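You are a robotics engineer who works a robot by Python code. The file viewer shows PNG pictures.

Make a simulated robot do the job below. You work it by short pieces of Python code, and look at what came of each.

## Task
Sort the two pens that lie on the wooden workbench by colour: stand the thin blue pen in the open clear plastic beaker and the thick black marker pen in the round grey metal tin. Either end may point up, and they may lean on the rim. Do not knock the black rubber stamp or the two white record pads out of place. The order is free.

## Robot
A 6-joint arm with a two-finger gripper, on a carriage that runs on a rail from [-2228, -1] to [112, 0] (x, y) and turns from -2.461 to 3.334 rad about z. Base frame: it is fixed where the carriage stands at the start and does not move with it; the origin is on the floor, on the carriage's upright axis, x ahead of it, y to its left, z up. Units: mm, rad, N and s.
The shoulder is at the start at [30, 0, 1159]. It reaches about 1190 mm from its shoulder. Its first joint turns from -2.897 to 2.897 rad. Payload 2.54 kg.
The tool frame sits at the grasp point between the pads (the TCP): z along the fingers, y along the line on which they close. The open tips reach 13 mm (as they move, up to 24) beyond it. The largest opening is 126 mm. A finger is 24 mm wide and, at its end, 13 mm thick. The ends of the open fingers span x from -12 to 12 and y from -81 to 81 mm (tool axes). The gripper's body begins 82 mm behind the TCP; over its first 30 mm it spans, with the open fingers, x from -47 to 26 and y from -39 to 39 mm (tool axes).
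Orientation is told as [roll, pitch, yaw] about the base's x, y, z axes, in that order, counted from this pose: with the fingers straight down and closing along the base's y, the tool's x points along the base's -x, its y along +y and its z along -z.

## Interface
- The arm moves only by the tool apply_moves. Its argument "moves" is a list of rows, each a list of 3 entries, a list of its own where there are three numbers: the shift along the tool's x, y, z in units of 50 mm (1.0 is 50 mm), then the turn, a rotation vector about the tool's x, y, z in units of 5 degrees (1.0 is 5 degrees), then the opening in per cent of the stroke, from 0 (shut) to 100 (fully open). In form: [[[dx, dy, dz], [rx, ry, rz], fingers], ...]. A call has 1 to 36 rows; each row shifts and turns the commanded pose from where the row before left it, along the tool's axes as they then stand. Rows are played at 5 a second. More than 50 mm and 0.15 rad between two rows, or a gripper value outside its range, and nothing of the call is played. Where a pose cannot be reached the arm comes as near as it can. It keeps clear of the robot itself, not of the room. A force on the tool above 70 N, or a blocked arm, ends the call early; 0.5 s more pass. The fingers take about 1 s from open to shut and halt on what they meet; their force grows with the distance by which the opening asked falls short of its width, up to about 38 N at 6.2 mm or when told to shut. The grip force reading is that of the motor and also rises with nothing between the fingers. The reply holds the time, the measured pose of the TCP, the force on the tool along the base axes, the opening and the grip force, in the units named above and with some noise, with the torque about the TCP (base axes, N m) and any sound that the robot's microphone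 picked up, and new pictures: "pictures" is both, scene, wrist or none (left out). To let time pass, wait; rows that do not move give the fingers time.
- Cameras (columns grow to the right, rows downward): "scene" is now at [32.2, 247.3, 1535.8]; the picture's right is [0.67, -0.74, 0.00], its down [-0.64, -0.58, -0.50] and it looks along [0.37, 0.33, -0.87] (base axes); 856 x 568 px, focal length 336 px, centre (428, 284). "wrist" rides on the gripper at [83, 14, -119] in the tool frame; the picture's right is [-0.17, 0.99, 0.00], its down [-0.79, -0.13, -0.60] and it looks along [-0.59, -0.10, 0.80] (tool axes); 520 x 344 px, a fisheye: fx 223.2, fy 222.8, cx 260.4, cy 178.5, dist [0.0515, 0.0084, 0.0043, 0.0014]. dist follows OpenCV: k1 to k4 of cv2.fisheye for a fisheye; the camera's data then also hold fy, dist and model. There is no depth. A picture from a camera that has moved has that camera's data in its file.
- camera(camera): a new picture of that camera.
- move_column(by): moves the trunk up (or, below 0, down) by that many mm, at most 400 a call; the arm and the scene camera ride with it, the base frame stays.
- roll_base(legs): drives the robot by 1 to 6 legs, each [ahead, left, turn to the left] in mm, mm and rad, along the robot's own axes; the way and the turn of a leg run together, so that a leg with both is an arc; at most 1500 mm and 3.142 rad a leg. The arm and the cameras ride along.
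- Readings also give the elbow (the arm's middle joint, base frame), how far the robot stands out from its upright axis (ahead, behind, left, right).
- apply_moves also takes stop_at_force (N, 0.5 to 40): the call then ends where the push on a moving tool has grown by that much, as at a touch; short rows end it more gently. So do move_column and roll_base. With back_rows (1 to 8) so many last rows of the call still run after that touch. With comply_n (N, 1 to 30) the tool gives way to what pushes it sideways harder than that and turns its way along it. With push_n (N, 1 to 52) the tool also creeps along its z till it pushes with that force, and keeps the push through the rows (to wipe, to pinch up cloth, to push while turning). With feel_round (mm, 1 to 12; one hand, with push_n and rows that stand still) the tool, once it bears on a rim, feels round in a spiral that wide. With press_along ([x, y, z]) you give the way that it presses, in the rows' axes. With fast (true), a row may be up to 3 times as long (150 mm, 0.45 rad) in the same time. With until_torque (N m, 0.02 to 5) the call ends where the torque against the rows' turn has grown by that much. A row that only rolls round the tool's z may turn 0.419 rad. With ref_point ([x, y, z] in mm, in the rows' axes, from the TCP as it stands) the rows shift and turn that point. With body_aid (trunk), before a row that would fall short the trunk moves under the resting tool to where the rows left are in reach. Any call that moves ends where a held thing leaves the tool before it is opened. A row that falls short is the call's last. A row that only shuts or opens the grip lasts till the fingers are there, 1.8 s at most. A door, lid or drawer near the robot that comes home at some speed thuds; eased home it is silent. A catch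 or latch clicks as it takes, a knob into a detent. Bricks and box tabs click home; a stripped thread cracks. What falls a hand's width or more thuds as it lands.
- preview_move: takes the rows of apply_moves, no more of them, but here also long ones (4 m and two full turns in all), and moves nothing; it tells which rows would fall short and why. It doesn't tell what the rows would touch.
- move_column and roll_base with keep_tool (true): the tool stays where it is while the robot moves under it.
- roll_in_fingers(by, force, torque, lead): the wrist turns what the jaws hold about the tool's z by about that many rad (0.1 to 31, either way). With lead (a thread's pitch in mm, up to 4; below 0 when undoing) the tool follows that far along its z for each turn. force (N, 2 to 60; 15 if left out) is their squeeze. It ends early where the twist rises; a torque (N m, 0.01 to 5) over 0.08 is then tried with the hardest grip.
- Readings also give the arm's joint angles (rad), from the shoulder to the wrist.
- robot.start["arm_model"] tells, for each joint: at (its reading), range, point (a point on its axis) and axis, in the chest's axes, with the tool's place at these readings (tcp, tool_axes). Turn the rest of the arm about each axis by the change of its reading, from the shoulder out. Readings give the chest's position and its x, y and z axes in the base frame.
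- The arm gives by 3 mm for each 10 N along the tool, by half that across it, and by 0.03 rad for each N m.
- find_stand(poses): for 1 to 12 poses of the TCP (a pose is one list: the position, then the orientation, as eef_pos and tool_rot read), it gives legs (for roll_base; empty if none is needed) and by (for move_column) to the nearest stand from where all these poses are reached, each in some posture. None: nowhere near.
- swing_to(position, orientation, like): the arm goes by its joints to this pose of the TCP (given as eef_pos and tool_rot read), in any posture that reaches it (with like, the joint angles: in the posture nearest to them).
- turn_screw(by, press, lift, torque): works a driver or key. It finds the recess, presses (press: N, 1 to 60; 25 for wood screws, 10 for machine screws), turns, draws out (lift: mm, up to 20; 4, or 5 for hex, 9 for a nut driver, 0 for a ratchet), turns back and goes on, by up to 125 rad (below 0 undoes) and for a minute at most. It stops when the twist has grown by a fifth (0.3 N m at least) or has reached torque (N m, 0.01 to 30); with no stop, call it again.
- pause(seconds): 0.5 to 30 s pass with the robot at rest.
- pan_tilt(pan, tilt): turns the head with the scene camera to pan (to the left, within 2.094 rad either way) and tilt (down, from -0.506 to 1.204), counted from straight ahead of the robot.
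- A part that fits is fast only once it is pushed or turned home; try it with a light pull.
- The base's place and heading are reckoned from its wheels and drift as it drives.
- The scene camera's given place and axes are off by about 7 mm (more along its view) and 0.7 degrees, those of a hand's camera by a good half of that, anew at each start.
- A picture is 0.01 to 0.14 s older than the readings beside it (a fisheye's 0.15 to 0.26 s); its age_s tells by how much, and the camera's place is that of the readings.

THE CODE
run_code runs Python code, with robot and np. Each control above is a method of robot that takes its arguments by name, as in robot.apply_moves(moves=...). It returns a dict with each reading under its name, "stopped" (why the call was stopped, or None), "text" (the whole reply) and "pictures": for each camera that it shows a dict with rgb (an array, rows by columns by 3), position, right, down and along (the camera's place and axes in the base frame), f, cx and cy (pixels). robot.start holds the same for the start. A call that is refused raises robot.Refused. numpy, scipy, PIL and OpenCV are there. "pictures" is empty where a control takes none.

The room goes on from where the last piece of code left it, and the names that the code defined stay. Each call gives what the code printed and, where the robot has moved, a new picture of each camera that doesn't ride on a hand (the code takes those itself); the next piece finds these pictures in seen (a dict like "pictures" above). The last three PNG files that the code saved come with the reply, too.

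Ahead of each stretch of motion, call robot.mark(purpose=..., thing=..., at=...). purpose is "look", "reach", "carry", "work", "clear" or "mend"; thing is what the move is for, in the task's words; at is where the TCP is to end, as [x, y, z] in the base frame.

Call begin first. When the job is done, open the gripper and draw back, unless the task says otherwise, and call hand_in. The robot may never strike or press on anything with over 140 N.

Request:
begin()

```text
The code runs in /workdir/runs/start0.
time: 0.0
eef_pos: [675.6, 29.6, 1176.1]
tool_rot: [0.0, 0.001, -0.001]
contact_force: [-0.4, 0.0, 0.1]
torque: [0.01, 0.0, 0.01]
grip_width: 124.7
gripper_force: 0.1
joint angles: [-0.047, 0.38, 0.0, 1.976, 0.0, 1.571, 0.047]
elbow: [197.8, 6.5, 1574.6]
trunk travel left (down, up): [-379.0, 111.0]
robot x, y, heading: [3.2, 1.7, 0.004]
stands out: [722.0, 2458.0, 366.0, 237.0]
chest position: [0.1, -1.0, 1159.0]
chest axes: [[1.0, 0.0, 0.0], [0.0, 1.0, 0.0], [0.0, 0.0, 1.0]]
head pan, tilt: [0.735, 1.051]
at 0 s; pictures: scene
```

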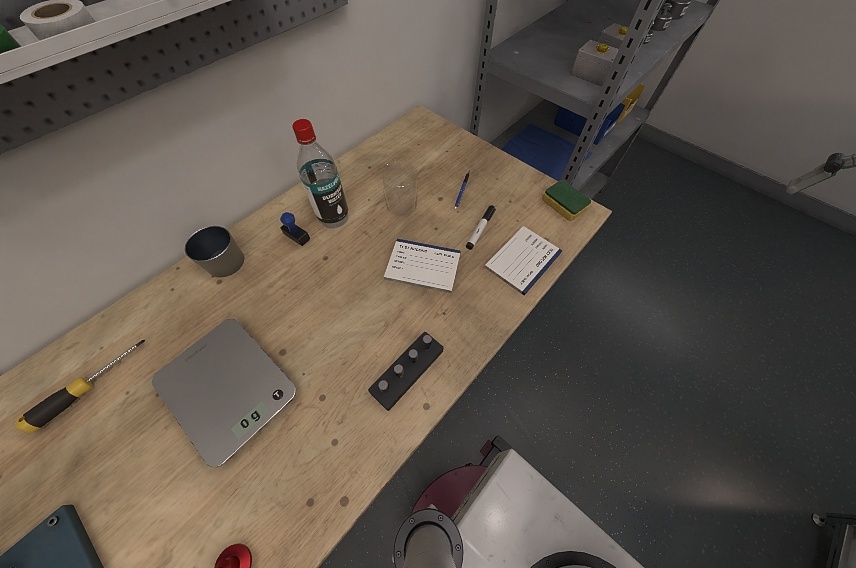

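```python
import numpy as np, cv2
from PIL import Image
s=robot.start
for k,v in s.items():
    if k!='pictures': print(k, v)
for c,p in s['pictures'].items():
    print(c,{k:(v if k!='rgb' else v.shape) for k,v in p.items()})
sc0=s['pictures']['scene']
im=Image.fromarray(sc0['rgb'])
im.crop((360,140,620,320)).resize((1300,900),Image.BICUBIC).save('a.png')
im.crop((160,100,420,300)).resize((1300,1000),Image.BICUBIC).save('b.png')
w=robot.camera(camera='wrist')
print(w['text'])
w0=w['pictures']['wrist']
print({k:(v if k!='rgb' else v.shape) for k,v in w0.items()})
Image.fromarray(w0['rgb']).resize((1040,688),Image.BICUBIC).save('c.png')
```

```text
stopped None
text time: 0.0
eef_pos: [675.6, 29.6, 1176.1]
tool_rot: [0.0, 0.001, -0.001]
contact_force: [-0.4, 0.0, 0.1]
torque: [0.01, 0.0, 0.01]
grip_width: 124.7
gripper_force: 0.1
joint angles: [-0.047, 0.38, 0.0, 1.976, 0.0, 1.571, 0.047]
elbow: [197.8, 6.5, 1574.6]
trunk travel left (down, up): [-379.0, 111.0]
robot x, y, heading: [3.2, 1.7, 0.004]
stands out: [722.0, 2458.0, 366.0, 237.0]
chest position: [0.1, -1.0, 1159.0]
chest axes: [[1.0, 0.0, 0.0], [0.0, 1.0, 0.0], [0.0, 0.0, 1.0]]
head pan, tilt: [0.735, 1.051]
time 0.0
eef_pos [675.6, 29.6, 1176.1]
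tool_rot [0.0, 0.001, -0.001]
contact_force [-0.4, 0.0, 0.1]
torque [0.01, 0.0, 0.01]
grip_width 124.7
gripper_force 0.1
joint angles [-0.047, 0.38, 0.0, 1.976, 0.0, 1.571, 0.047]
elbow [197.8, 6.5, 1574.6]
trunk travel left (down, up) [-379.0, 111.0]
robot x, y, heading [3.2, 1.7, 0.004]
stands out [722.0, 2458.0, 366.0, 237.0]
chest position [0.1, -1.0, 1159.0]
chest axes [[1.0, 0.0, 0.0], [0.0, 1.0, 0.0], [0.0, 0.0, 1.0]]
head pan, tilt [0.735, 1.051]
arm_model {'at': [-0.0473, 0.38013, 0.0, 1.97589, 0.0, 1.5708, 0.0473], 'range': [[-2.86234, 2.86234], [-0.90757, 1.46608], [0.0, 0.0], [0.48869, 2.9147], [-2.86234, 2.86234], [-2.00713, 2.00713], [-3.00197, 3.00197]], 'point': [[30.0, 0.0, -178.0], [30.0, 0.0, 0.0], [79.7, 2.4, 124.6], [195.7, 7.8, 415.3], [574.7, 25.8, 252.6], [674.6, 30.5, 252.6], [674.6, 30.5, 187.6]], 'axis': [[0.0, 0.0, -1.0], [0.0, 0.0, 0.0], [0.0, 0.0, 0.0], [0.0, 0.0, 0.0], [0.9989, 0.0473, 0.0], [-0.0473, 0.9989, -0.0001], [0.0, -0.0001, -1.0]], 'slides': [False, False, False, False, False, False, False], 'tcp': [674.6, 30.5, 16.9], 'tool_axes': [[-1.0, -0.0001, 0.0], [-0.0001, 1.0, -0.0001], [0.0, -0.0001, -1.0]]}
scene {'position': array([  32.2,  247.3, 1535.8]), 'right': array([ 0.671 , -0.7414,  0.    ]), 'down': array([-0.6436, -0.5824, -0.4966]), 'along': array([ 0.3682,  0.3332, -0.868 ]), 'f': 335.6, 'cx': 428.0, 'cy': 284.0, 'age_s': 0.021, 'rgb': (568, 856, 3)}
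wrist {'position': array([ 590.4,   44.7, 1294.8]), 'right': array([1.656e-01, 9.862e-01, 1.000e-04]), 'down': array([ 0.7905, -0.1329,  0.5979]), 'along': array([ 0.5896, -0.0989, -0.8016]), 'f': 223.2, 'cx': 260.4, 'cy': 178.5, 'fy': 222.8, 'dist': array([0.0515, 0.0084, 0.0043, 0.0014]), 'model': 'fisheye', 'age_s': 0.246, 'rgb': (344, 520, 3)}
taken
{'position': array([ 590.4,   44.7, 1294.8]), 'right': array([1.656e-01, 9.862e-01, 1.000e-04]), 'down': array([ 0.7905, -0.1329,  0.5979]), 'along': array([ 0.5896, -0.0989, -0.8016]), 'f': 223.2, 'cx': 260.4, 'cy': 178.5, 'fy': 222.8, 'dist': array([0.0515, 0.0084, 0.0043, 0.0014]), 'model': 'fisheye', 'age_s': 0.246, 'rgb': (344, 520, 3)}
at 0 s; pictures: a.png, b.png, c.png
```

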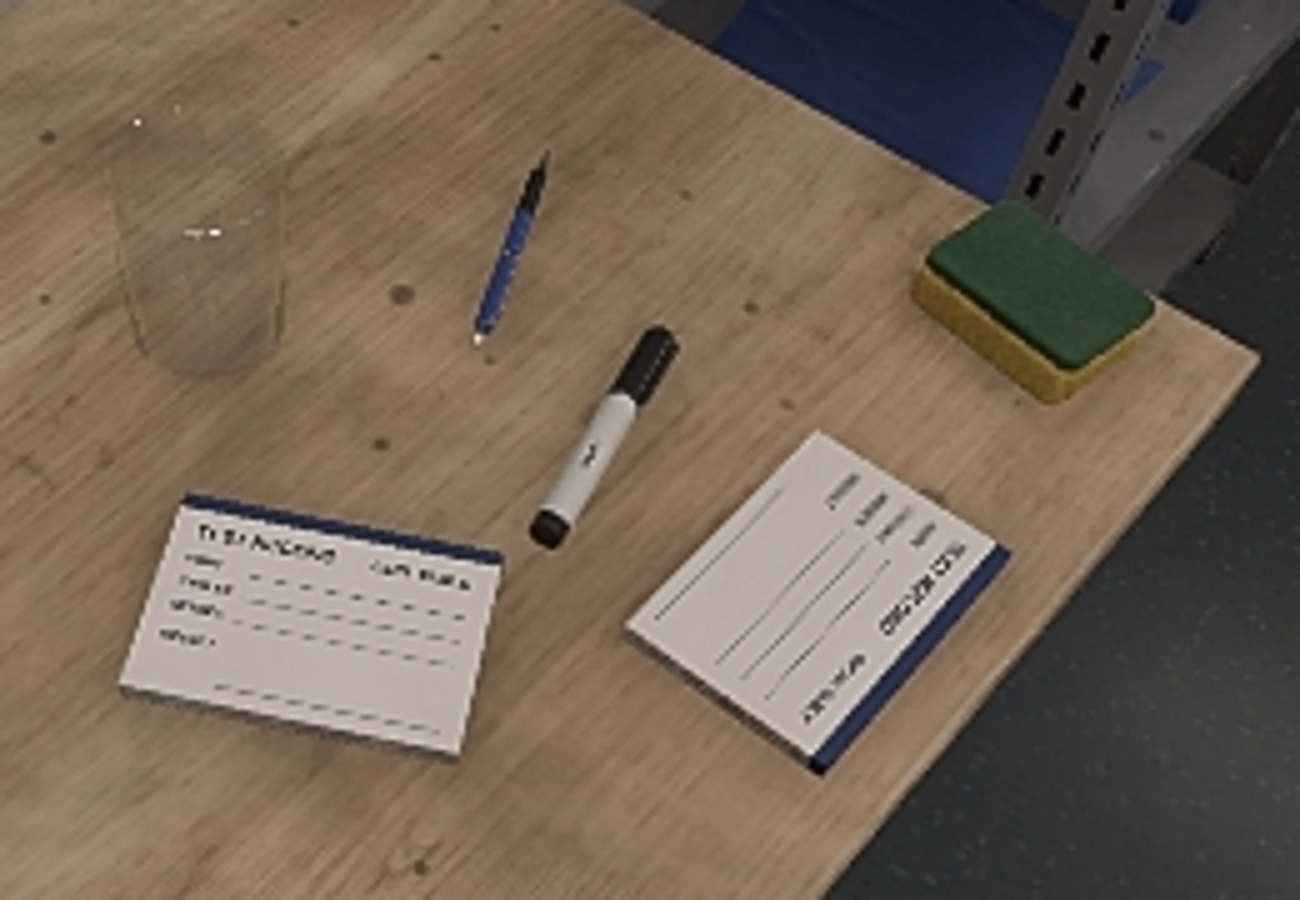

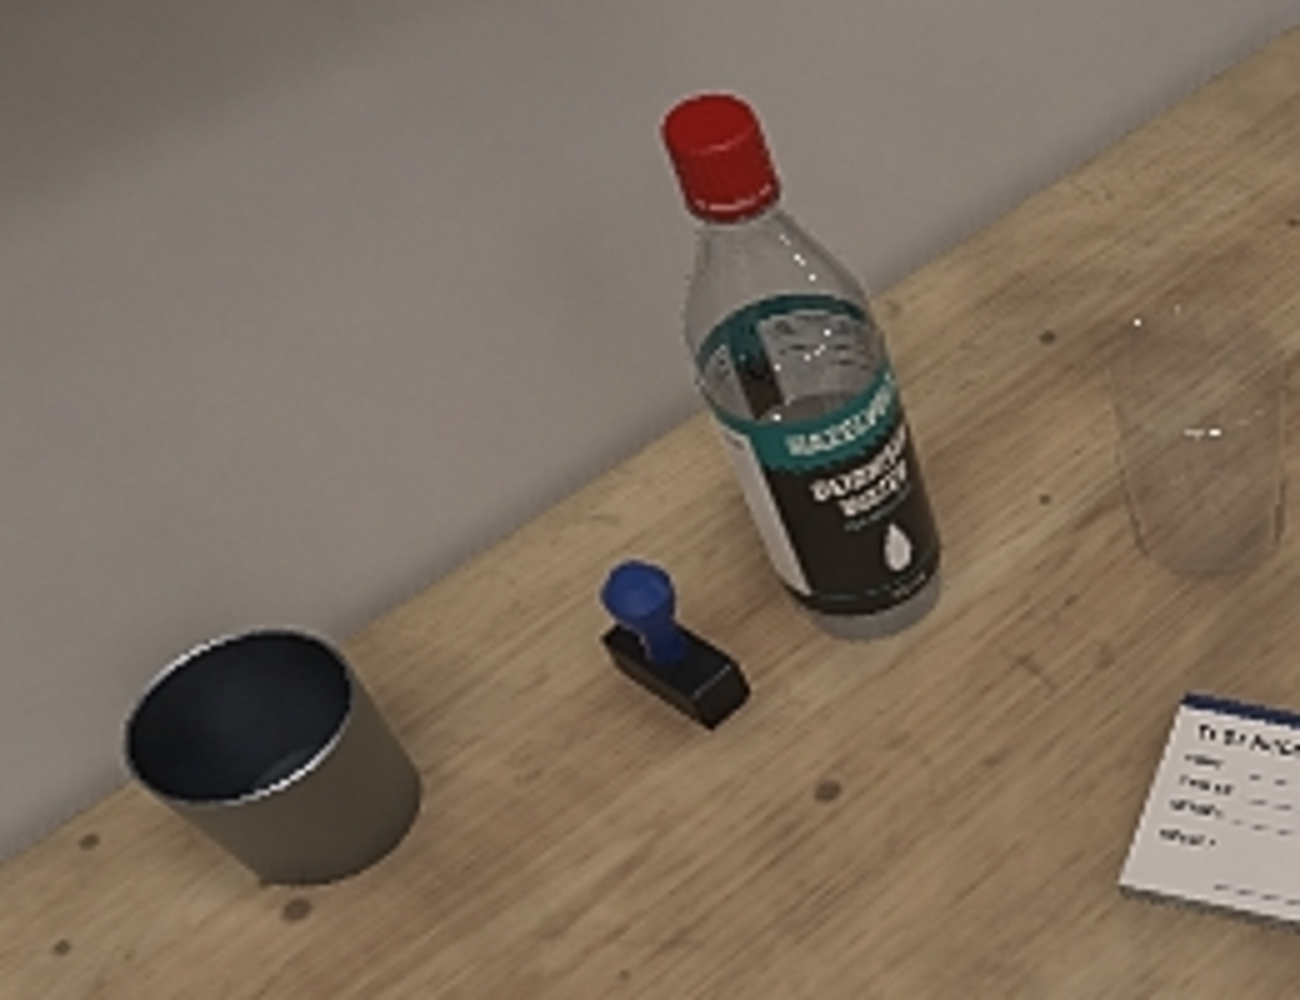

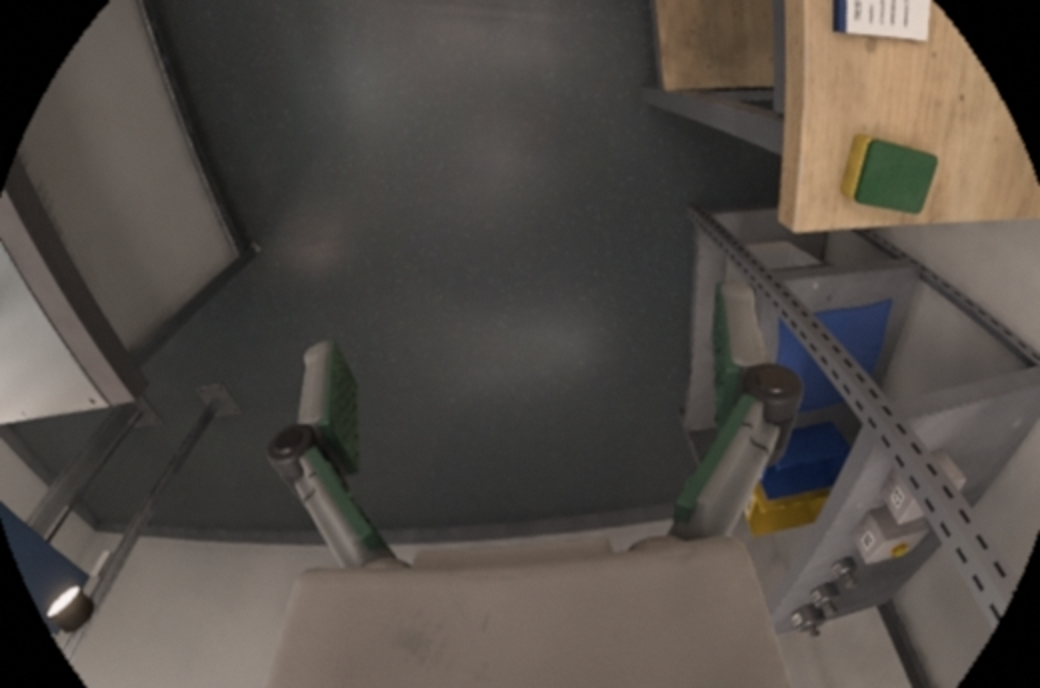

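```python
from scipy.spatial.transform import Rotation as Rot, Slerp
np.set_printoptions(precision=2,suppress=True,linewidth=160)
def ray(p,u,v):
    if p.get('model')=='fisheye':
        x=(u-p['cx'])/p['f']; y=(v-p['cy'])/p['fy']
        td=np.hypot(x,y); k=p['dist']; t=td
        for i in range(30):
            t=t-(t*(1+k[0]*t**2+k[1]*t**4+k[2]*t**6+k[3]*t**8)-td)/(1+3*k[0]*t**2+5*k[1]*t**4+7*k[2]*t**6+9*k[3]*t**8)
        s_=np.sin(t)/max(td,1e-9)
        d=x*s_*p['right']+y*s_*p['down']+np.cos(t)*p['along']
    else:
        d=(u-p['cx'])/p['f']*p['right']+(v-p['cy'])/p['f']*p['down']+p['along']
    return np.array(p['position'],float), d/np.linalg.norm(d)
def proj(p,X):
    d=np.asarray(X,float)-p['position']
    x=d@p['right'];y=d@p['down'];z=d@p['along']
    if p.get('model')=='fisheye':
        r=np.hypot(x,y); t=np.arctan2(r,z);k=p['dist']
        td=t*(1+k[0]*t**2+k[1]*t**4+k[2]*t**6+k[3]*t**8)
        return np.stack([p['cx']+p['f']*td*x/np.maximum(r,1e-9),p['cy']+p['fy']*td*y/np.maximum(r,1e-9)],-1)
    return np.stack([p['cx']+p['f']*x/z,p['cy']+p['f']*y/z],-1)
def onz(p,u,v,z):
    o,d=ray(p,u,v); return o+d*(z-o[2])/d[2]
def tri(obs):
    A=np.zeros((3,3));b=np.zeros(3);rs=[ray(*o) for o in obs]
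    for o,d in rs:
        M=np.eye(3)-np.outer(d,d);A+=M;b+=M@o
    X=np.linalg.solve(A,b)
    return X,[round(float(np.linalg.norm(np.cross(X-o,d))),1) for o,d in rs]
A_=lambda x,y:(360+(x+.5)/5-.5,140+(y+.5)/5-.5)
B_=lambda x,y:(160+(x+.5)/5-.5,100+(y+.5)/5-.5)
C_=lambda x,y:((x+.5)/2-.5,(y+.5)/2-.5)
for n,a,c in [('corner',(1259,355),(796,229)),('pad',(817,430),(928,41)),('pad2',(1010,550),(836,32)),('sp1',(1010,198),(921,213)),('sp2',(925,260),(938,155)),('sp3',(1070,372),(870,138)),('sp4',(1157,308),(855,202))]:
    print(n,tri([(sc0,*A_(*a)),(w0,*C_(*c))]))
```

```text
corner (array([763.1 , 294.52, 903.67]), [1.7, 1.7])
pad (array([573.41, 429.72, 907.1 ]), [2.1, 2.1])
pad2 (array([574.38, 323.31, 904.79]), [0.7, 0.7])
sp1 (array([741.83, 434.22, 931.85]), [0.9, 0.9])
sp2 (array([681.01, 444.49, 928.06]), [1.5, 1.5])
sp3 (array([666.86, 354.18, 925.47]), [0.9, 0.9])
sp4 (array([727.88, 343.28, 929.28]), [1.4, 1.4])
at 0 s; pictures: none, as the robot has not moved
```

```python
ZT=900
for n,a,z in [('blue tip',(548,150),905),('blue end',(478,344),905),('mk cap',(663,333),909),('mk end',(545,537),909),('pad1 TR',(503,553),908),('pad1 TL',(185,493),908),('pad1 BR',(459,753),908),('pad1 BL',(120,685),908),('pad2 L',(625,625),908),('pad2 T',(817,430),908),('beaker base',(210,320),900),('edge',(825,895),900)]:
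    print(n,onz(sc0,*A_(*a),z))
for n,a,z in [('tin base',(322,805),900),('stamp',(680,685),900),('bottle',(865,580),900),('wall',(0,865),900),('wall',(1290,30),900)]:
    print(n,onz(sc0,*B_(*a),z))
for z in (970,980,990,1000,1010): print(z,'tin top',onz(sc0,*B_(240,716),z),'beaker top',onz(sc0,*A_(195,165),z))
for z in (1100,1120,1140,1160): print(z,'bottle top',onz(sc0,*B_(710,122),z))
imgs=[robot.camera(camera='scene')['pictures']['scene']['rgb'].astype(float) for i in range(12)]
avg0=np.mean(imgs,0)
def crop(img,box,sc,name,gain=1,mid=None):
    x0,y0,x1,y1=box
    c=np.asarray(img,float)[y0:y1,x0:x1]
    c=cv2.resize(c,None,fx=sc,fy=sc,interpolation=cv2.INTER_CUBIC)
    if gain!=1:
        m=c.mean((0,1)) if mid is None else mid
        c=(c-m)*gain+128
    c=np.clip(c,0,255).astype(np.uint8)
    if name: Image.fromarray(c).save(name)
    return c
crop(avg0,(370,150,435,225),14,'a.png',gain=4)
crop(avg0,(175,215,255,285),14,'b.png',gain=1.5)
crop(avg0,(440,160,510,260),11,'c.png',gain=1.3)
```

```text
blue tip [637.04 645.17 905.  ]
blue end [505.69 584.59 905.  ]
mk cap [569.82 519.03 909.  ]
mk end [433.24 484.47 909.  ]
pad1 TR [413.95 493.45 908.  ]
pad1 TL [340.72 625.48 908.  ]
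pad1 BR [320.7  441.07 908.  ]
pad1 BL [247.28 572.63 908.  ]
pad2 L [420.1  428.19 908.  ]
pad2 T [570.48 427.77 908.  ]
beaker base [430.81 698.07 900.  ]
edge [374.58 288.63 900.  ]
tin base [ 36.17 876.31 900.  ]
stamp [187.1  811.45 900.  ]
bottle [288.11 796.76 900.  ]
wall [-77.29 953.91 900.  ]
wall [758.02 948.11 900.  ]
970 tin top [ 36.79 872.39 970.  ] beaker top [453.08 723.23 970.  ]
980 tin top [ 36.71 861.34 980.  ] beaker top [445.64 714.82 980.  ]
990 tin top [ 36.63 850.29 990.  ] beaker top [438.2  706.41 990.  ]
1000 tin top [  36.54  839.24 1000.  ] beaker top [ 430.76  698.   1000.  ]
1010 tin top [  36.46  828.2  1010.  ] beaker top [ 423.33  689.59 1010.  ]
1100 bottle top [ 323.76  861.81 1100.  ]
1120 bottle top [ 310.38  833.61 1120.  ]
1140 bottle top [ 297.    805.41 1140.  ]
1160 bottle top [ 283.62  777.21 1160.  ]
at 0 s; pictures: a.png, b.png, c.png
```

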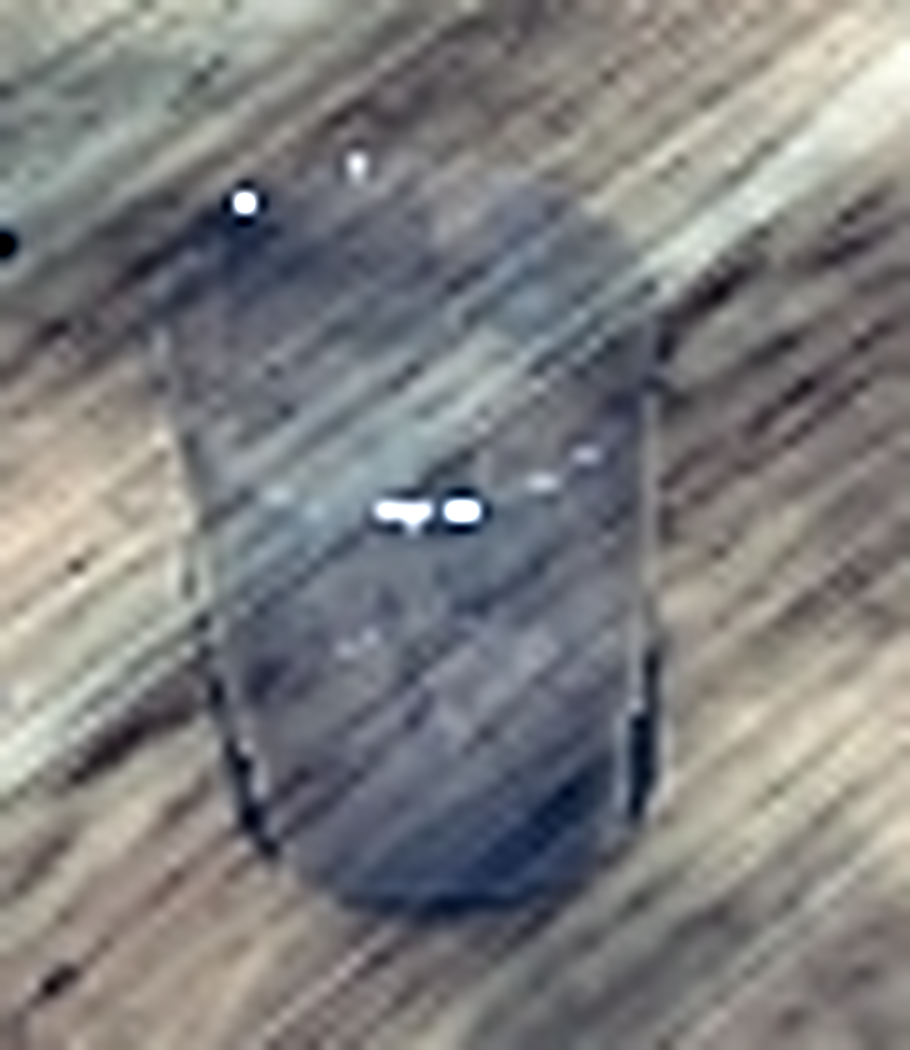

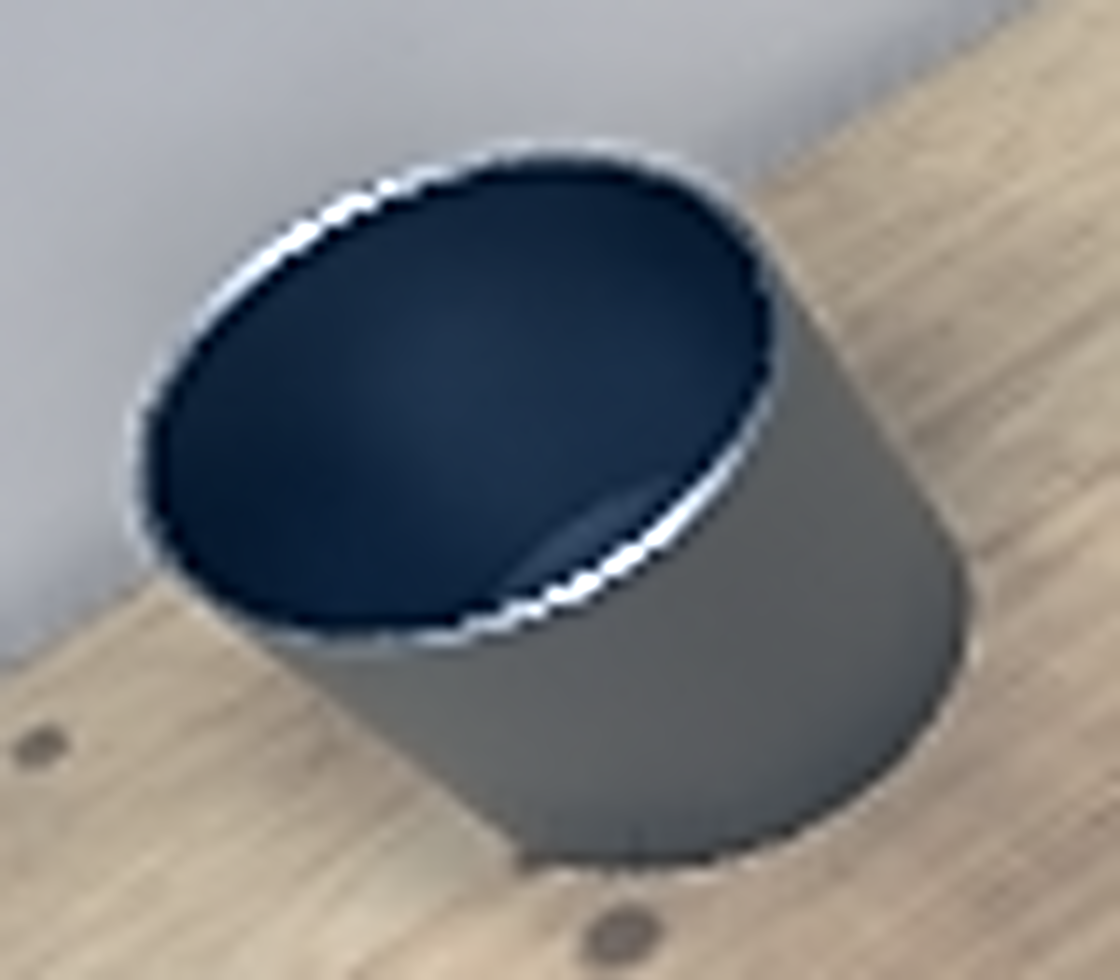

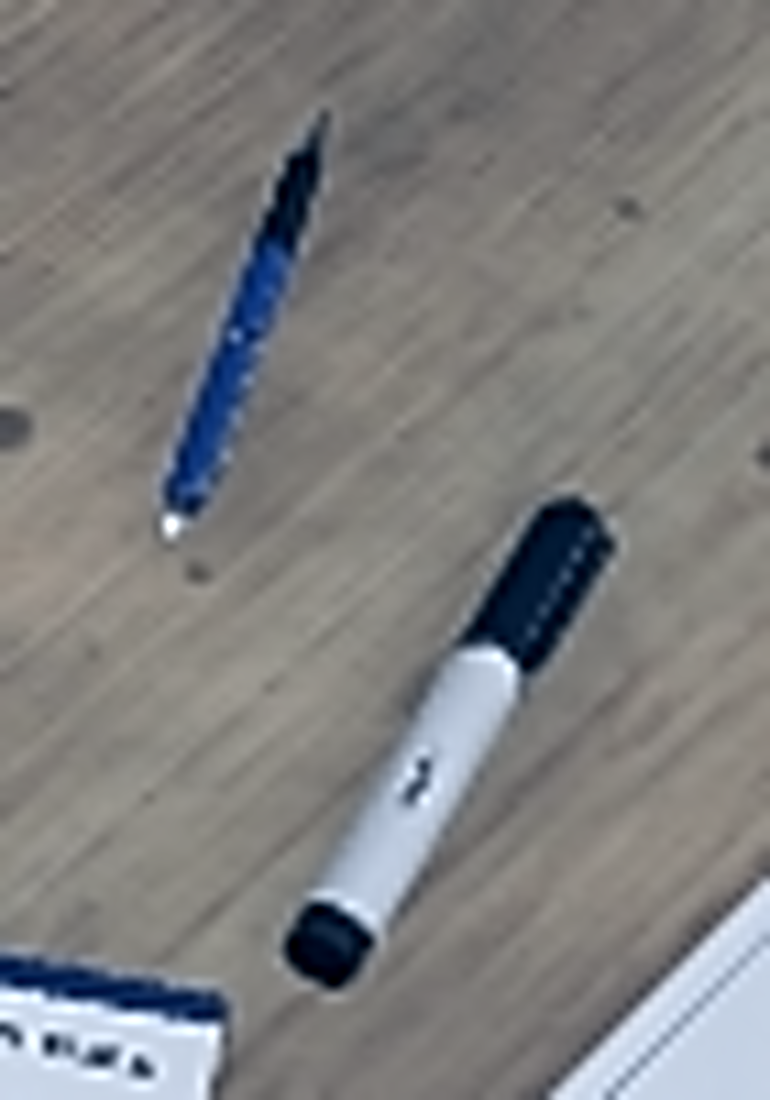

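```python
from scipy.optimize import least_squares
def cp(box,sc): return lambda x,y:(box[0]+(x+.5)/sc-.5,box[1]+(y+.5)/sc-.5)
def fitc(P):
    P=np.array(P)[:,:2]
    r=least_squares(lambda q:np.linalg.norm(P-q[:2],axis=1)-q[2],[*P.mean(0),35]); return r.x, np.abs(r.fun).max()
f=cp((175,215),14)
top=[(130,460),(200,310),(330,205),(550,140),(700,170),(790,320),(740,460),(600,590),(380,655),(200,605)]
bot=[(540,865),(640,872),(780,845),(900,760),(965,650),(968,580)]
print('tin bot',fitc([onz(sc0,*f(*q),900) for q in bot]))
for z in (965,970,975,980,985): print(z,fitc([onz(sc0,*f(*q),z) for q in top]))
f=cp((370,150),14)
top=[(245,203),(358,163),(520,175),(620,240),(662,340),(587,455),(540,482),(460,512),(400,512),(275,495),(155,340)]
bot=[(265,850),(340,900),(450,918),(560,890),(640,820)]
print('bk bot',fitc([onz(sc0,*f(*q),900) for q in bot]))
for z in (985,990,995,1000,1005): print(z,fitc([onz(sc0,*f(*q),z) for q in top]))
def ony(p,u,v,y):
    o,d=ray(p,u,v); return o+d*(y-o[1])/d[1]
print('pegboard bottom',ony(sc0,0,153,950),ony(sc0,347,4,950))
for y in (950,850,800,750): print('shelf',y,ony(sc0,0,83,y),ony(sc0,225,0,y))
crop(avg0,(0,0,400,200),3,'a.png')
crop(avg0,(340,400,700,568),3,'b.png')
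crop(avg0,(440,0,856,260),3,'c.png')
```

```text
tin bot (array([ 36.34, 871.88,  41.1 ]), np.float64(0.9178185363121543))
965 (array([ 37.7 , 878.85,  47.69]), np.float64(0.7844519833156198))
970 (array([ 37.65, 873.32,  47.27]), np.float64(0.7775804699447306))
975 (array([ 37.61, 867.79,  46.86]), np.float64(0.7707089563802825))
980 (array([ 37.56, 862.26,  46.44]), np.float64(0.7638374432417052))
985 (array([ 37.51, 856.72,  46.02]), np.float64(0.7569659294460749))
bk bot (array([431.01, 699.04,  38.81]), np.float64(0.07142909195607672))
985 (array([440.27, 709.18,  42.07]), np.float64(0.6574202941114677))
990 (array([436.57, 704.99,  41.69]), np.float64(0.6514524262765349))
995 (array([432.86, 700.79,  41.31]), np.float64(0.6454845588241866))
1000 (array([429.16, 696.6 ,  40.93]), np.float64(0.6395166911825001))
1005 (array([425.45, 692.41,  40.55]), np.float64(0.6335488235495674))
pegboard bottom [ -78.06  950.   1221.25] [ 555.48  950.   1216.38]
shelf 950 [ -11.87  950.   1289.45] [ 311.71  950.   1288.93]
shelf 850 [  -5.6   850.   1324.51] [ 271.94  850.   1324.06]
shelf 800 [  -2.46  800.   1342.04] [ 252.05  800.   1341.63]
shelf 750 [   0.67  750.   1359.57] [ 232.16  750.   1359.19]
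at 0 s; pictures: a.png, b.png, c.png
```

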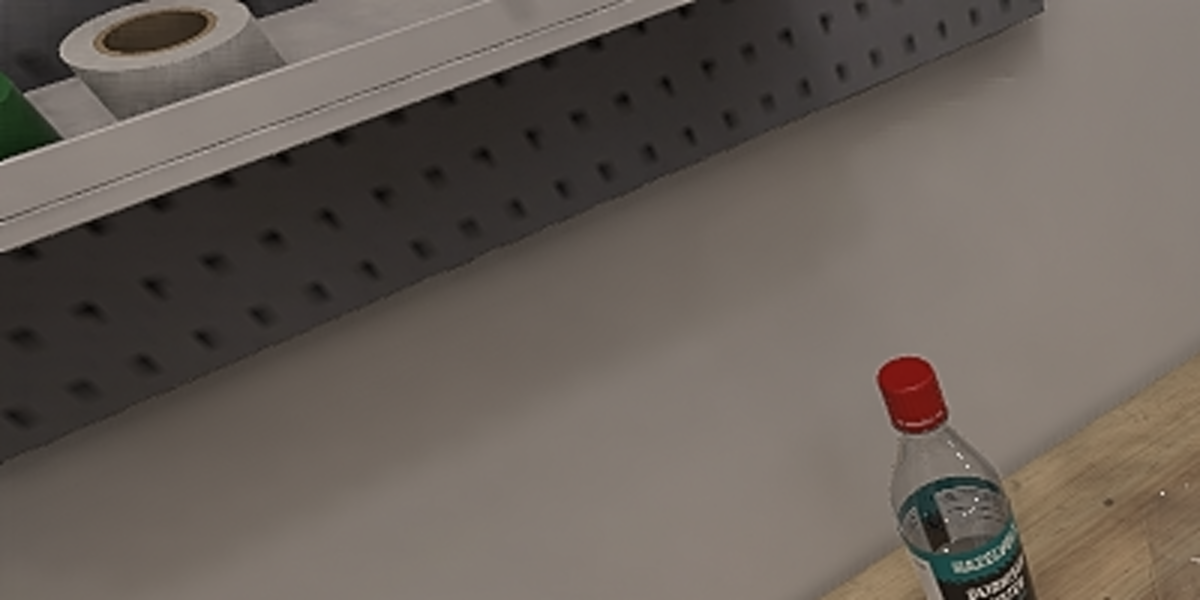

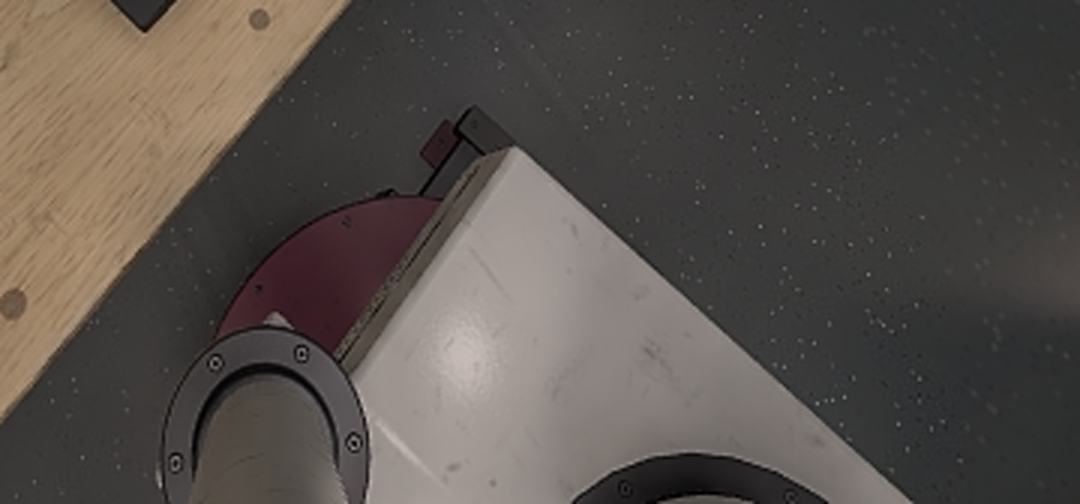

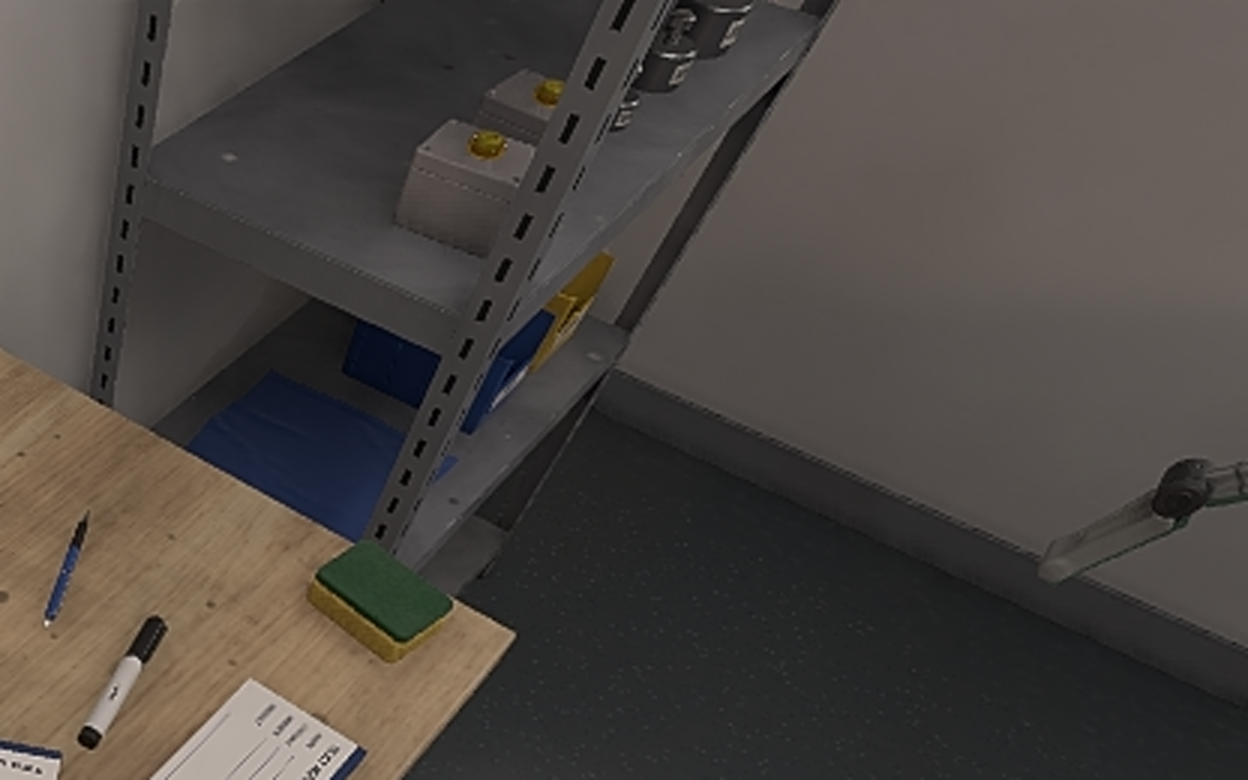

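```python
D=np.radians
poses=[[605,630,925,0,D(10),D(25)],[431,699,1015,0,D(-70),D(50)],[431,699,1130,0,D(-70),D(50)],[540,511,925,0,D(15),D(14)],[37,872,1010,0,D(-62),D(70)],[37,872,1110,0,D(-62),D(70)]]
print(robot.find_stand(poses=poses))
for p in poses: print(robot.find_stand(poses=[p])['text'])
```

```text
{'stopped': None, 'text': 'legs: [[115.4, 0.0, 0.0], [0.0, 0.0, 0.524]]\nby: 0.0', 'legs': [[115.4, 0.0, 0.0], [0.0, 0.0, 0.524]], 'by': 0.0, 'pictures': {}}
legs: [[115.4, 0.0, 0.0]]
by: 0.0
legs: []
by: 0.0
legs: []
by: 100.0
legs: []
by: 0.0
legs: [[0.0, 0.0, 0.262]]
by: 0.0
legs: [[0.0, 0.0, 0.262]]
by: 100.0
at 0 s; pictures: scene
```

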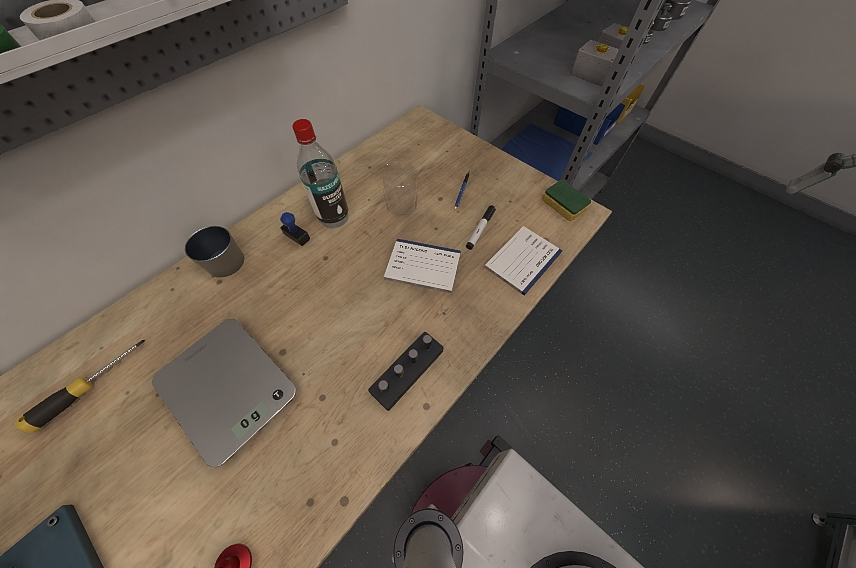

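```python
R0=np.diag([-1.,1,-1])
def RM(rpy): return Rot.from_euler('xyz',rpy).as_matrix()@R0
def rpy_of(R): return Rot.from_matrix(R@R0).as_euler('xyz')
def rows_from(p,R,seq):
    rows=[]
    for q,Q,g in seq:
        rows.append([list(map(float,R.T@(q-p)/50)),list(map(float,np.degrees(Rot.from_matrix(R.T@Q).as_rotvec())/5)),float(g)])
        p,R=q,Q
    return rows
cur=dict(p=np.array(s['eef_pos']),R=RM(s['tool_rot']),g=100)
def prev(ps):
    return robot.preview_move(moves=rows_from(cur['p'],cur['R'],[(np.array(q[:3],float),RM(q[3:6]),cur['g']) for q in ps]))['text']
for a in (0,5,10,15):
    print(a,prev([[590,620,1020,0,D(a),D(25)],[605,630,925,0,D(a),D(25)]]))
print(prev([[500,500,1100,0,0,D(25)],[431,699,1130,0,D(-70),D(50)],[431,699,1015,0,D(-70),D(50)]]))
def ik(p,R,sh=np.array([30,-1,1159.])):
    w=np.array(p)-235.7*R[:,2]-sh
    h=np.arctan2(w[1],w[0]); r=np.hypot(w[0],w[1])-100; z=w[2]
    L1,L2=447.2,412.8; d=np.hypot(r,z); a0=np.arctan2(r,z)
    q2=a0-np.arccos((L1**2+d*d-L2**2)/(2*L1*d)); q4=a0+np.arccos((L2**2+d*d-L1**2)/(2*L2*d))
    Rl=Rot.from_euler('z',-h).as_matrix()@R; zt=Rl[:,2]
    return np.degrees([h,q2,q4,q4-q2,np.arctan2(zt[1],-zt[2]),np.arccos(zt[0])])
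for p in poses: print(ik(p[:3],RM(p[3:])))
```

```text
0 every row is in reach
5 every row is in reach
10 every row is in reach
15 every row is in reach
would fall short: row 2, 3 (row 2: the arm would meet the robot's body; short by 113.0 mm and 0.681 rad; another posture of the arm reaches the last pose; with body_aid the robot looks for a place from which the rows are in reach)
[ 46.65  68.08 114.14  46.05   3.72  99.29]
[ 64.    45.64 155.64 109.99 -33.62  24.25]
[ 64.    32.16 142.38 110.22 -33.62  24.25]
[ 42.78  54.08 130.61  76.53   7.35 103.11]
[ 95.41  48.79 143.76  94.97 -38.91  37.11]
[ 95.41  39.12 133.72  94.6  -38.91  37.11]
at 0 s; pictures: scene
```

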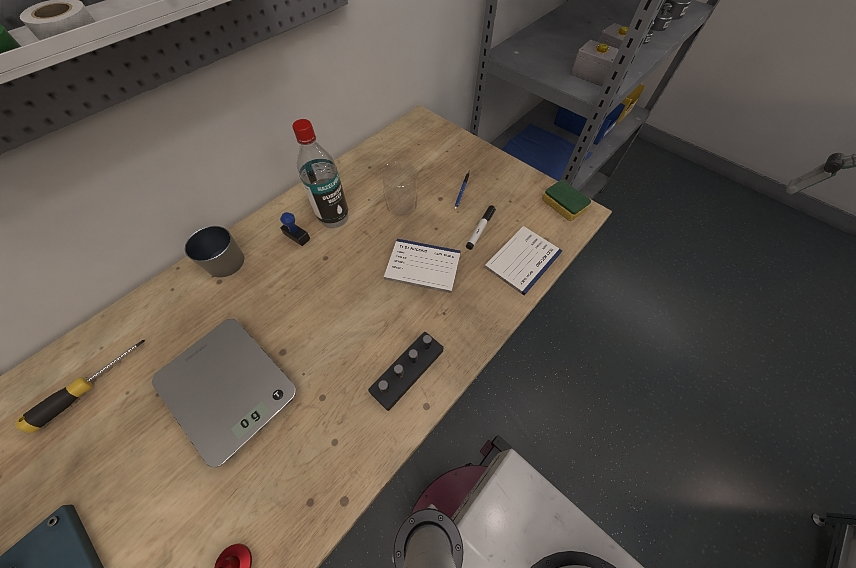

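```python
def unturn(q,h):
    p=Rot.from_euler('z',-h).apply(q[:3]); return [*p,q[3],q[4],q[5]-h]
seqB=[[605,630,925,0,D(8),D(25)],[570,600,1080,0,D(0),D(25)],[500,640,1130,0,D(-40),D(40)],[431,699,1130,0,D(-70),D(55)],[431,699,1015,0,D(-70),D(55)]]
seqM=[[540,511,925,0,D(15),D(14)],[500,480,1050,0,D(5),D(14)],[250,600,1100,0,D(-30),D(45)],[60,760,1110,0,D(-55),D(70)],[37,872,1110,0,D(-62),D(70)],[37,872,1010,0,D(-62),D(70)]]
for h in (0.5,0.75,0.9,1.1):
    print(h,'B',prev([unturn(q,h) for q in seqB]))
    print(h,'M',prev([unturn(q,h) for q in seqM]))
```

```text
0.5 B every row is in reach
0.5 M would fall short: row 4, 5, 6 (row 4: the arm would meet the robot's body; short by 120.0 mm and 0.297 rad; another posture of the arm reaches the last pose; with body_aid the robot looks for a place from which the rows are in reach)
0.75 B every row is in reach
0.75 M every row is in reach
0.9 B every row is in reach
0.9 M every row is in reach
1.1 B every row is in reach
1.1 M every row is in reach
at 0 s; pictures: scene
```

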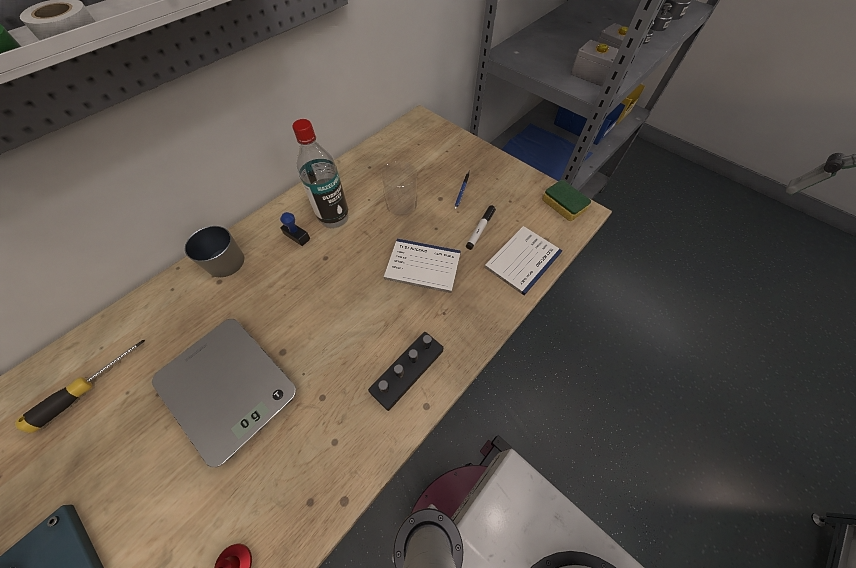

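```python
robot.mark(purpose='reach',thing='thin blue pen',at=[460,496,1176])
r=robot.roll_base(legs=[[0,0,0.78]])
print(r['text'])
def snap(cam,n=6):
    ps=[robot.camera(camera=cam)['pictures'][cam] for i in range(n)]
    p=dict(ps[-1]); p['rgb']=np.mean([q['rgb'].astype(float) for q in ps],0)
    for k in ('position','right','down','along'): p[k]=np.mean([q[k] for q in ps],0)
    return p
sc1=snap('scene'); w1=snap('wrist')
print({k:v for k,v in sc1.items() if k!='rgb'}); print({k:v for k,v in w1.items() if k!='rgb'})
crop(w1['rgb'],(0,0,520,344),3,'a.png')
```

```text
time: 2.3
eef_pos: [454.2, 499.4, 1175.2]
tool_rot: [-0.002, 0.001, 0.786]
contact_force: [0.0, 1.0, 0.3]
torque: [0.01, -0.07, 0.04]
grip_width: 124.7
gripper_force: 0.0
joint angles: [-0.049, 0.38, 0.0, 1.976, -0.003, 1.571, 0.049]
elbow: [134.4, 143.6, 1575.5]
trunk travel left (down, up): [-379.0, 111.0]
robot x, y, heading: [2.6, 0.1, 0.786]
stands out: [722.0, 1828.0, 1832.0, 334.0]
chest position: [-0.2, -0.9, 1159.0]
chest axes: [[0.7061, 0.7082, 0.0001], [-0.7082, 0.7061, -0.0003], [-0.0003, 0.0002, 1.0]]
head pan, tilt: [0.737, 1.051]
{'position': array([-152.8,  197.6, 1535.8]), 'right': array([ 1.  , -0.05,  0.  ]), 'down': array([-0.04, -0.87, -0.5 ]), 'along': array([ 0.02,  0.5 , -0.87]), 'f': 335.6, 'cx': 428.0, 'cy': 284.0, 'age_s': 0.038}
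{'position': array([ 384.9,  450.1, 1294.9]), 'right': array([-0.58,  0.81, -0.  ]), 'down': array([0.65, 0.47, 0.6 ]), 'along': array([ 0.49,  0.35, -0.8 ]), 'f': 223.2, 'cx': 260.4, 'cy': 178.5, 'fy': 222.8, 'dist': array([0.05, 0.01, 0.  , 0.  ]), 'model': 'fisheye', 'age_s': 0.23}
at 2 s; pictures: scene, a.png
```

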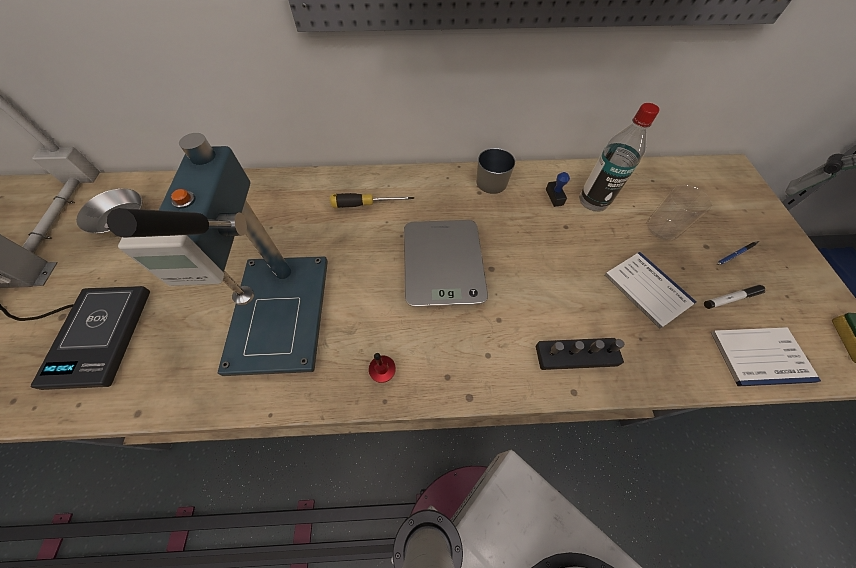

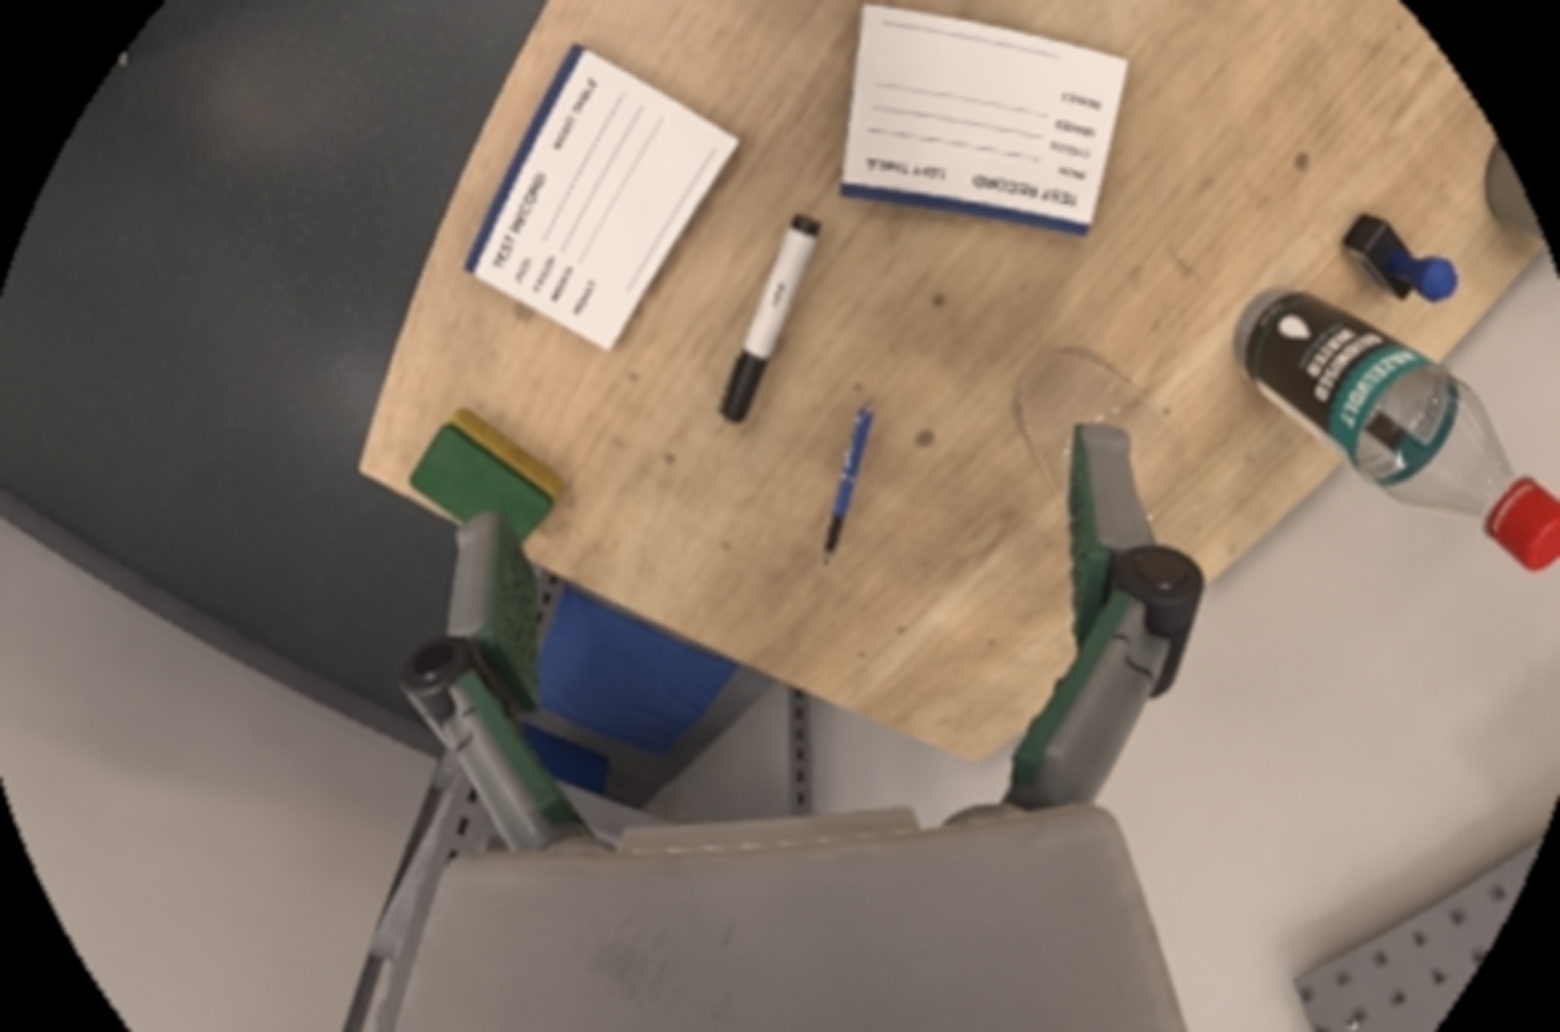

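```python
sc0['rgb']=avg0
def gray(p): return np.asarray(p['rgb'],float).mean(2)
def blob(p,uv,rad=4,sig=1.2):
    g=gray(p); u,v=uv; H,W=g.shape
    if not(12<u<W-12 and 12<v<H-12): return None
    x0,y0=int(round(u))-11,int(round(v))-11
    c=np.log(g[y0:y0+23,x0:x0+23]+1)
    dog=cv2.GaussianBlur(c,(0,0),sig*2.2)-cv2.GaussianBlur(c,(0,0),sig)
    up=cv2.resize(dog,None,fx=10,fy=10,interpolation=cv2.INTER_CUBIC); up=cv2.GaussianBlur(up,(0,0),4)
    yy,xx=np.mgrid[:230,:230]; U=x0+(xx+.5)/10-.5; V=y0+(yy+.5)/10-.5
    up[np.hypot(U-u,V-v)>rad]=-9
    i=np.unravel_index(up.argmax(),up.shape)
    if np.hypot(U[i]-u,V[i]-v)>rad-0.3: return None
    return U[i],V[i],up[i]
k0=[A_(402,294),A_(381,443),A_(489,360),A_(751,307),A_(45,299),A_(435,57),A_(685,194),A_(787,404),B_(827,791),B_(296,909),B_(62,947),(282,352),(322,398),(426,406),(335,442),(310,502),(344,501)]
K=[]
for q in k0:
    b=blob(sc0,q,3)
    if b: K.append(onz(sc0,b[0],b[1],900))
for i,X in enumerate(K):
    out=[]
    for p in (sc0,sc1,w1):
        uv=proj(p,X); b=blob(p,uv,6)
        out.append(None if b is None else (np.round(b,2).tolist(),np.round(np.array(b[:2])-uv,1).tolist()))
    print(i,X[:2],out)
crop(sc1['rgb'],(630,170,790,330),7,'a.png')
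crop(w1['rgb'],(220,60,320,200),8,'b.png')
crop(sc1['rgb'],(460,90,680,220),6,'c.png')
```

```text
0 [508.88 637.49] [([439.95, 198.55, 0.22], [-0.0, -0.0]), ([705.75, 246.45, 0.21], [4.7, 2.3]), None]
1 [428.92 581.42] [([435.65, 228.35, 0.16], [-0.0, -0.0]), ([682.65, 268.05, 0.17], [5.1, 2.4]), None]
2 [505.48 576.67] [None, ([716.85, 268.65, 0.07], [5.1, 2.6]), None]
3 [621.48 500.3 ] [([509.75, 201.05, 0.12], [-0.0, -0.0]), None, None]
4 [384.37 770.45] [([368.55, 199.45, 0.09], [-0.0, -0.0]), ([633.45, 205.95, 0.1], [4.3, 2.4]), ([388.35, 136.65, 0.05], [4.0, -0.8])]
5 [657.7  743.09] [([446.45, 150.95, 0.11], [-0.0, -0.0]), ([744.55, 210.15, 0.08], [4.4, 2.3]), None]
6 [664.18 572.84] [([496.65, 178.55, 0.07], [-0.0, -0.0]), ([786.45, 266.95, 0.11], [5.1, 2.3]), ([230.45, 176.65, 0.02], [-2.6, -3.1])]
7 [581.05 450.01] [([517.05, 220.45, 0.07], [-0.0, -0.0]), None, None]
8 [195.28 711.74] [([325.15, 257.85, 0.22], [-0.0, -0.0]), ([565.45, 226.75, 0.22], [4.6, 2.3]), ([433.45, 53.25, 0.16], [1.2, 0.3])]
9 [ -1.24 835.15] [([218.85, 281.65, 0.2], [-0.0, -0.0]), None, None]
10 [-79.35 893.48] [([171.95, 289.15, 0.16], [-0.0, -0.0]), ([447.25, 177.75, 0.12], [4.4, 2.3]), None]
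11 [ -4.49 601.1 ] [([281.25, 352.15, 0.15], [-0.0, -0.0]), None, None]
12 [ -4.28 473.96] [([322.75, 397.25, 0.16], [-0.0, -0.0]), ([498.55, 319.95, 0.2], [5.2, 2.1]), None]
13 [110.37 321.33] [([426.65, 407.25, 0.14], [-0.0, -0.0]), ([572.35, 391.45, 0.16], [5.3, 0.5]), None]
14 [-39.97 399.99] [([333.85, 443.15, 0.15], [-0.0, -0.0]), None, None]
15 [-117.91  363.73] [([310.75, 499.95, 0.13], [-0.0, -0.0]), None, None]
at 2 s; pictures: a.png, b.png, c.png
```

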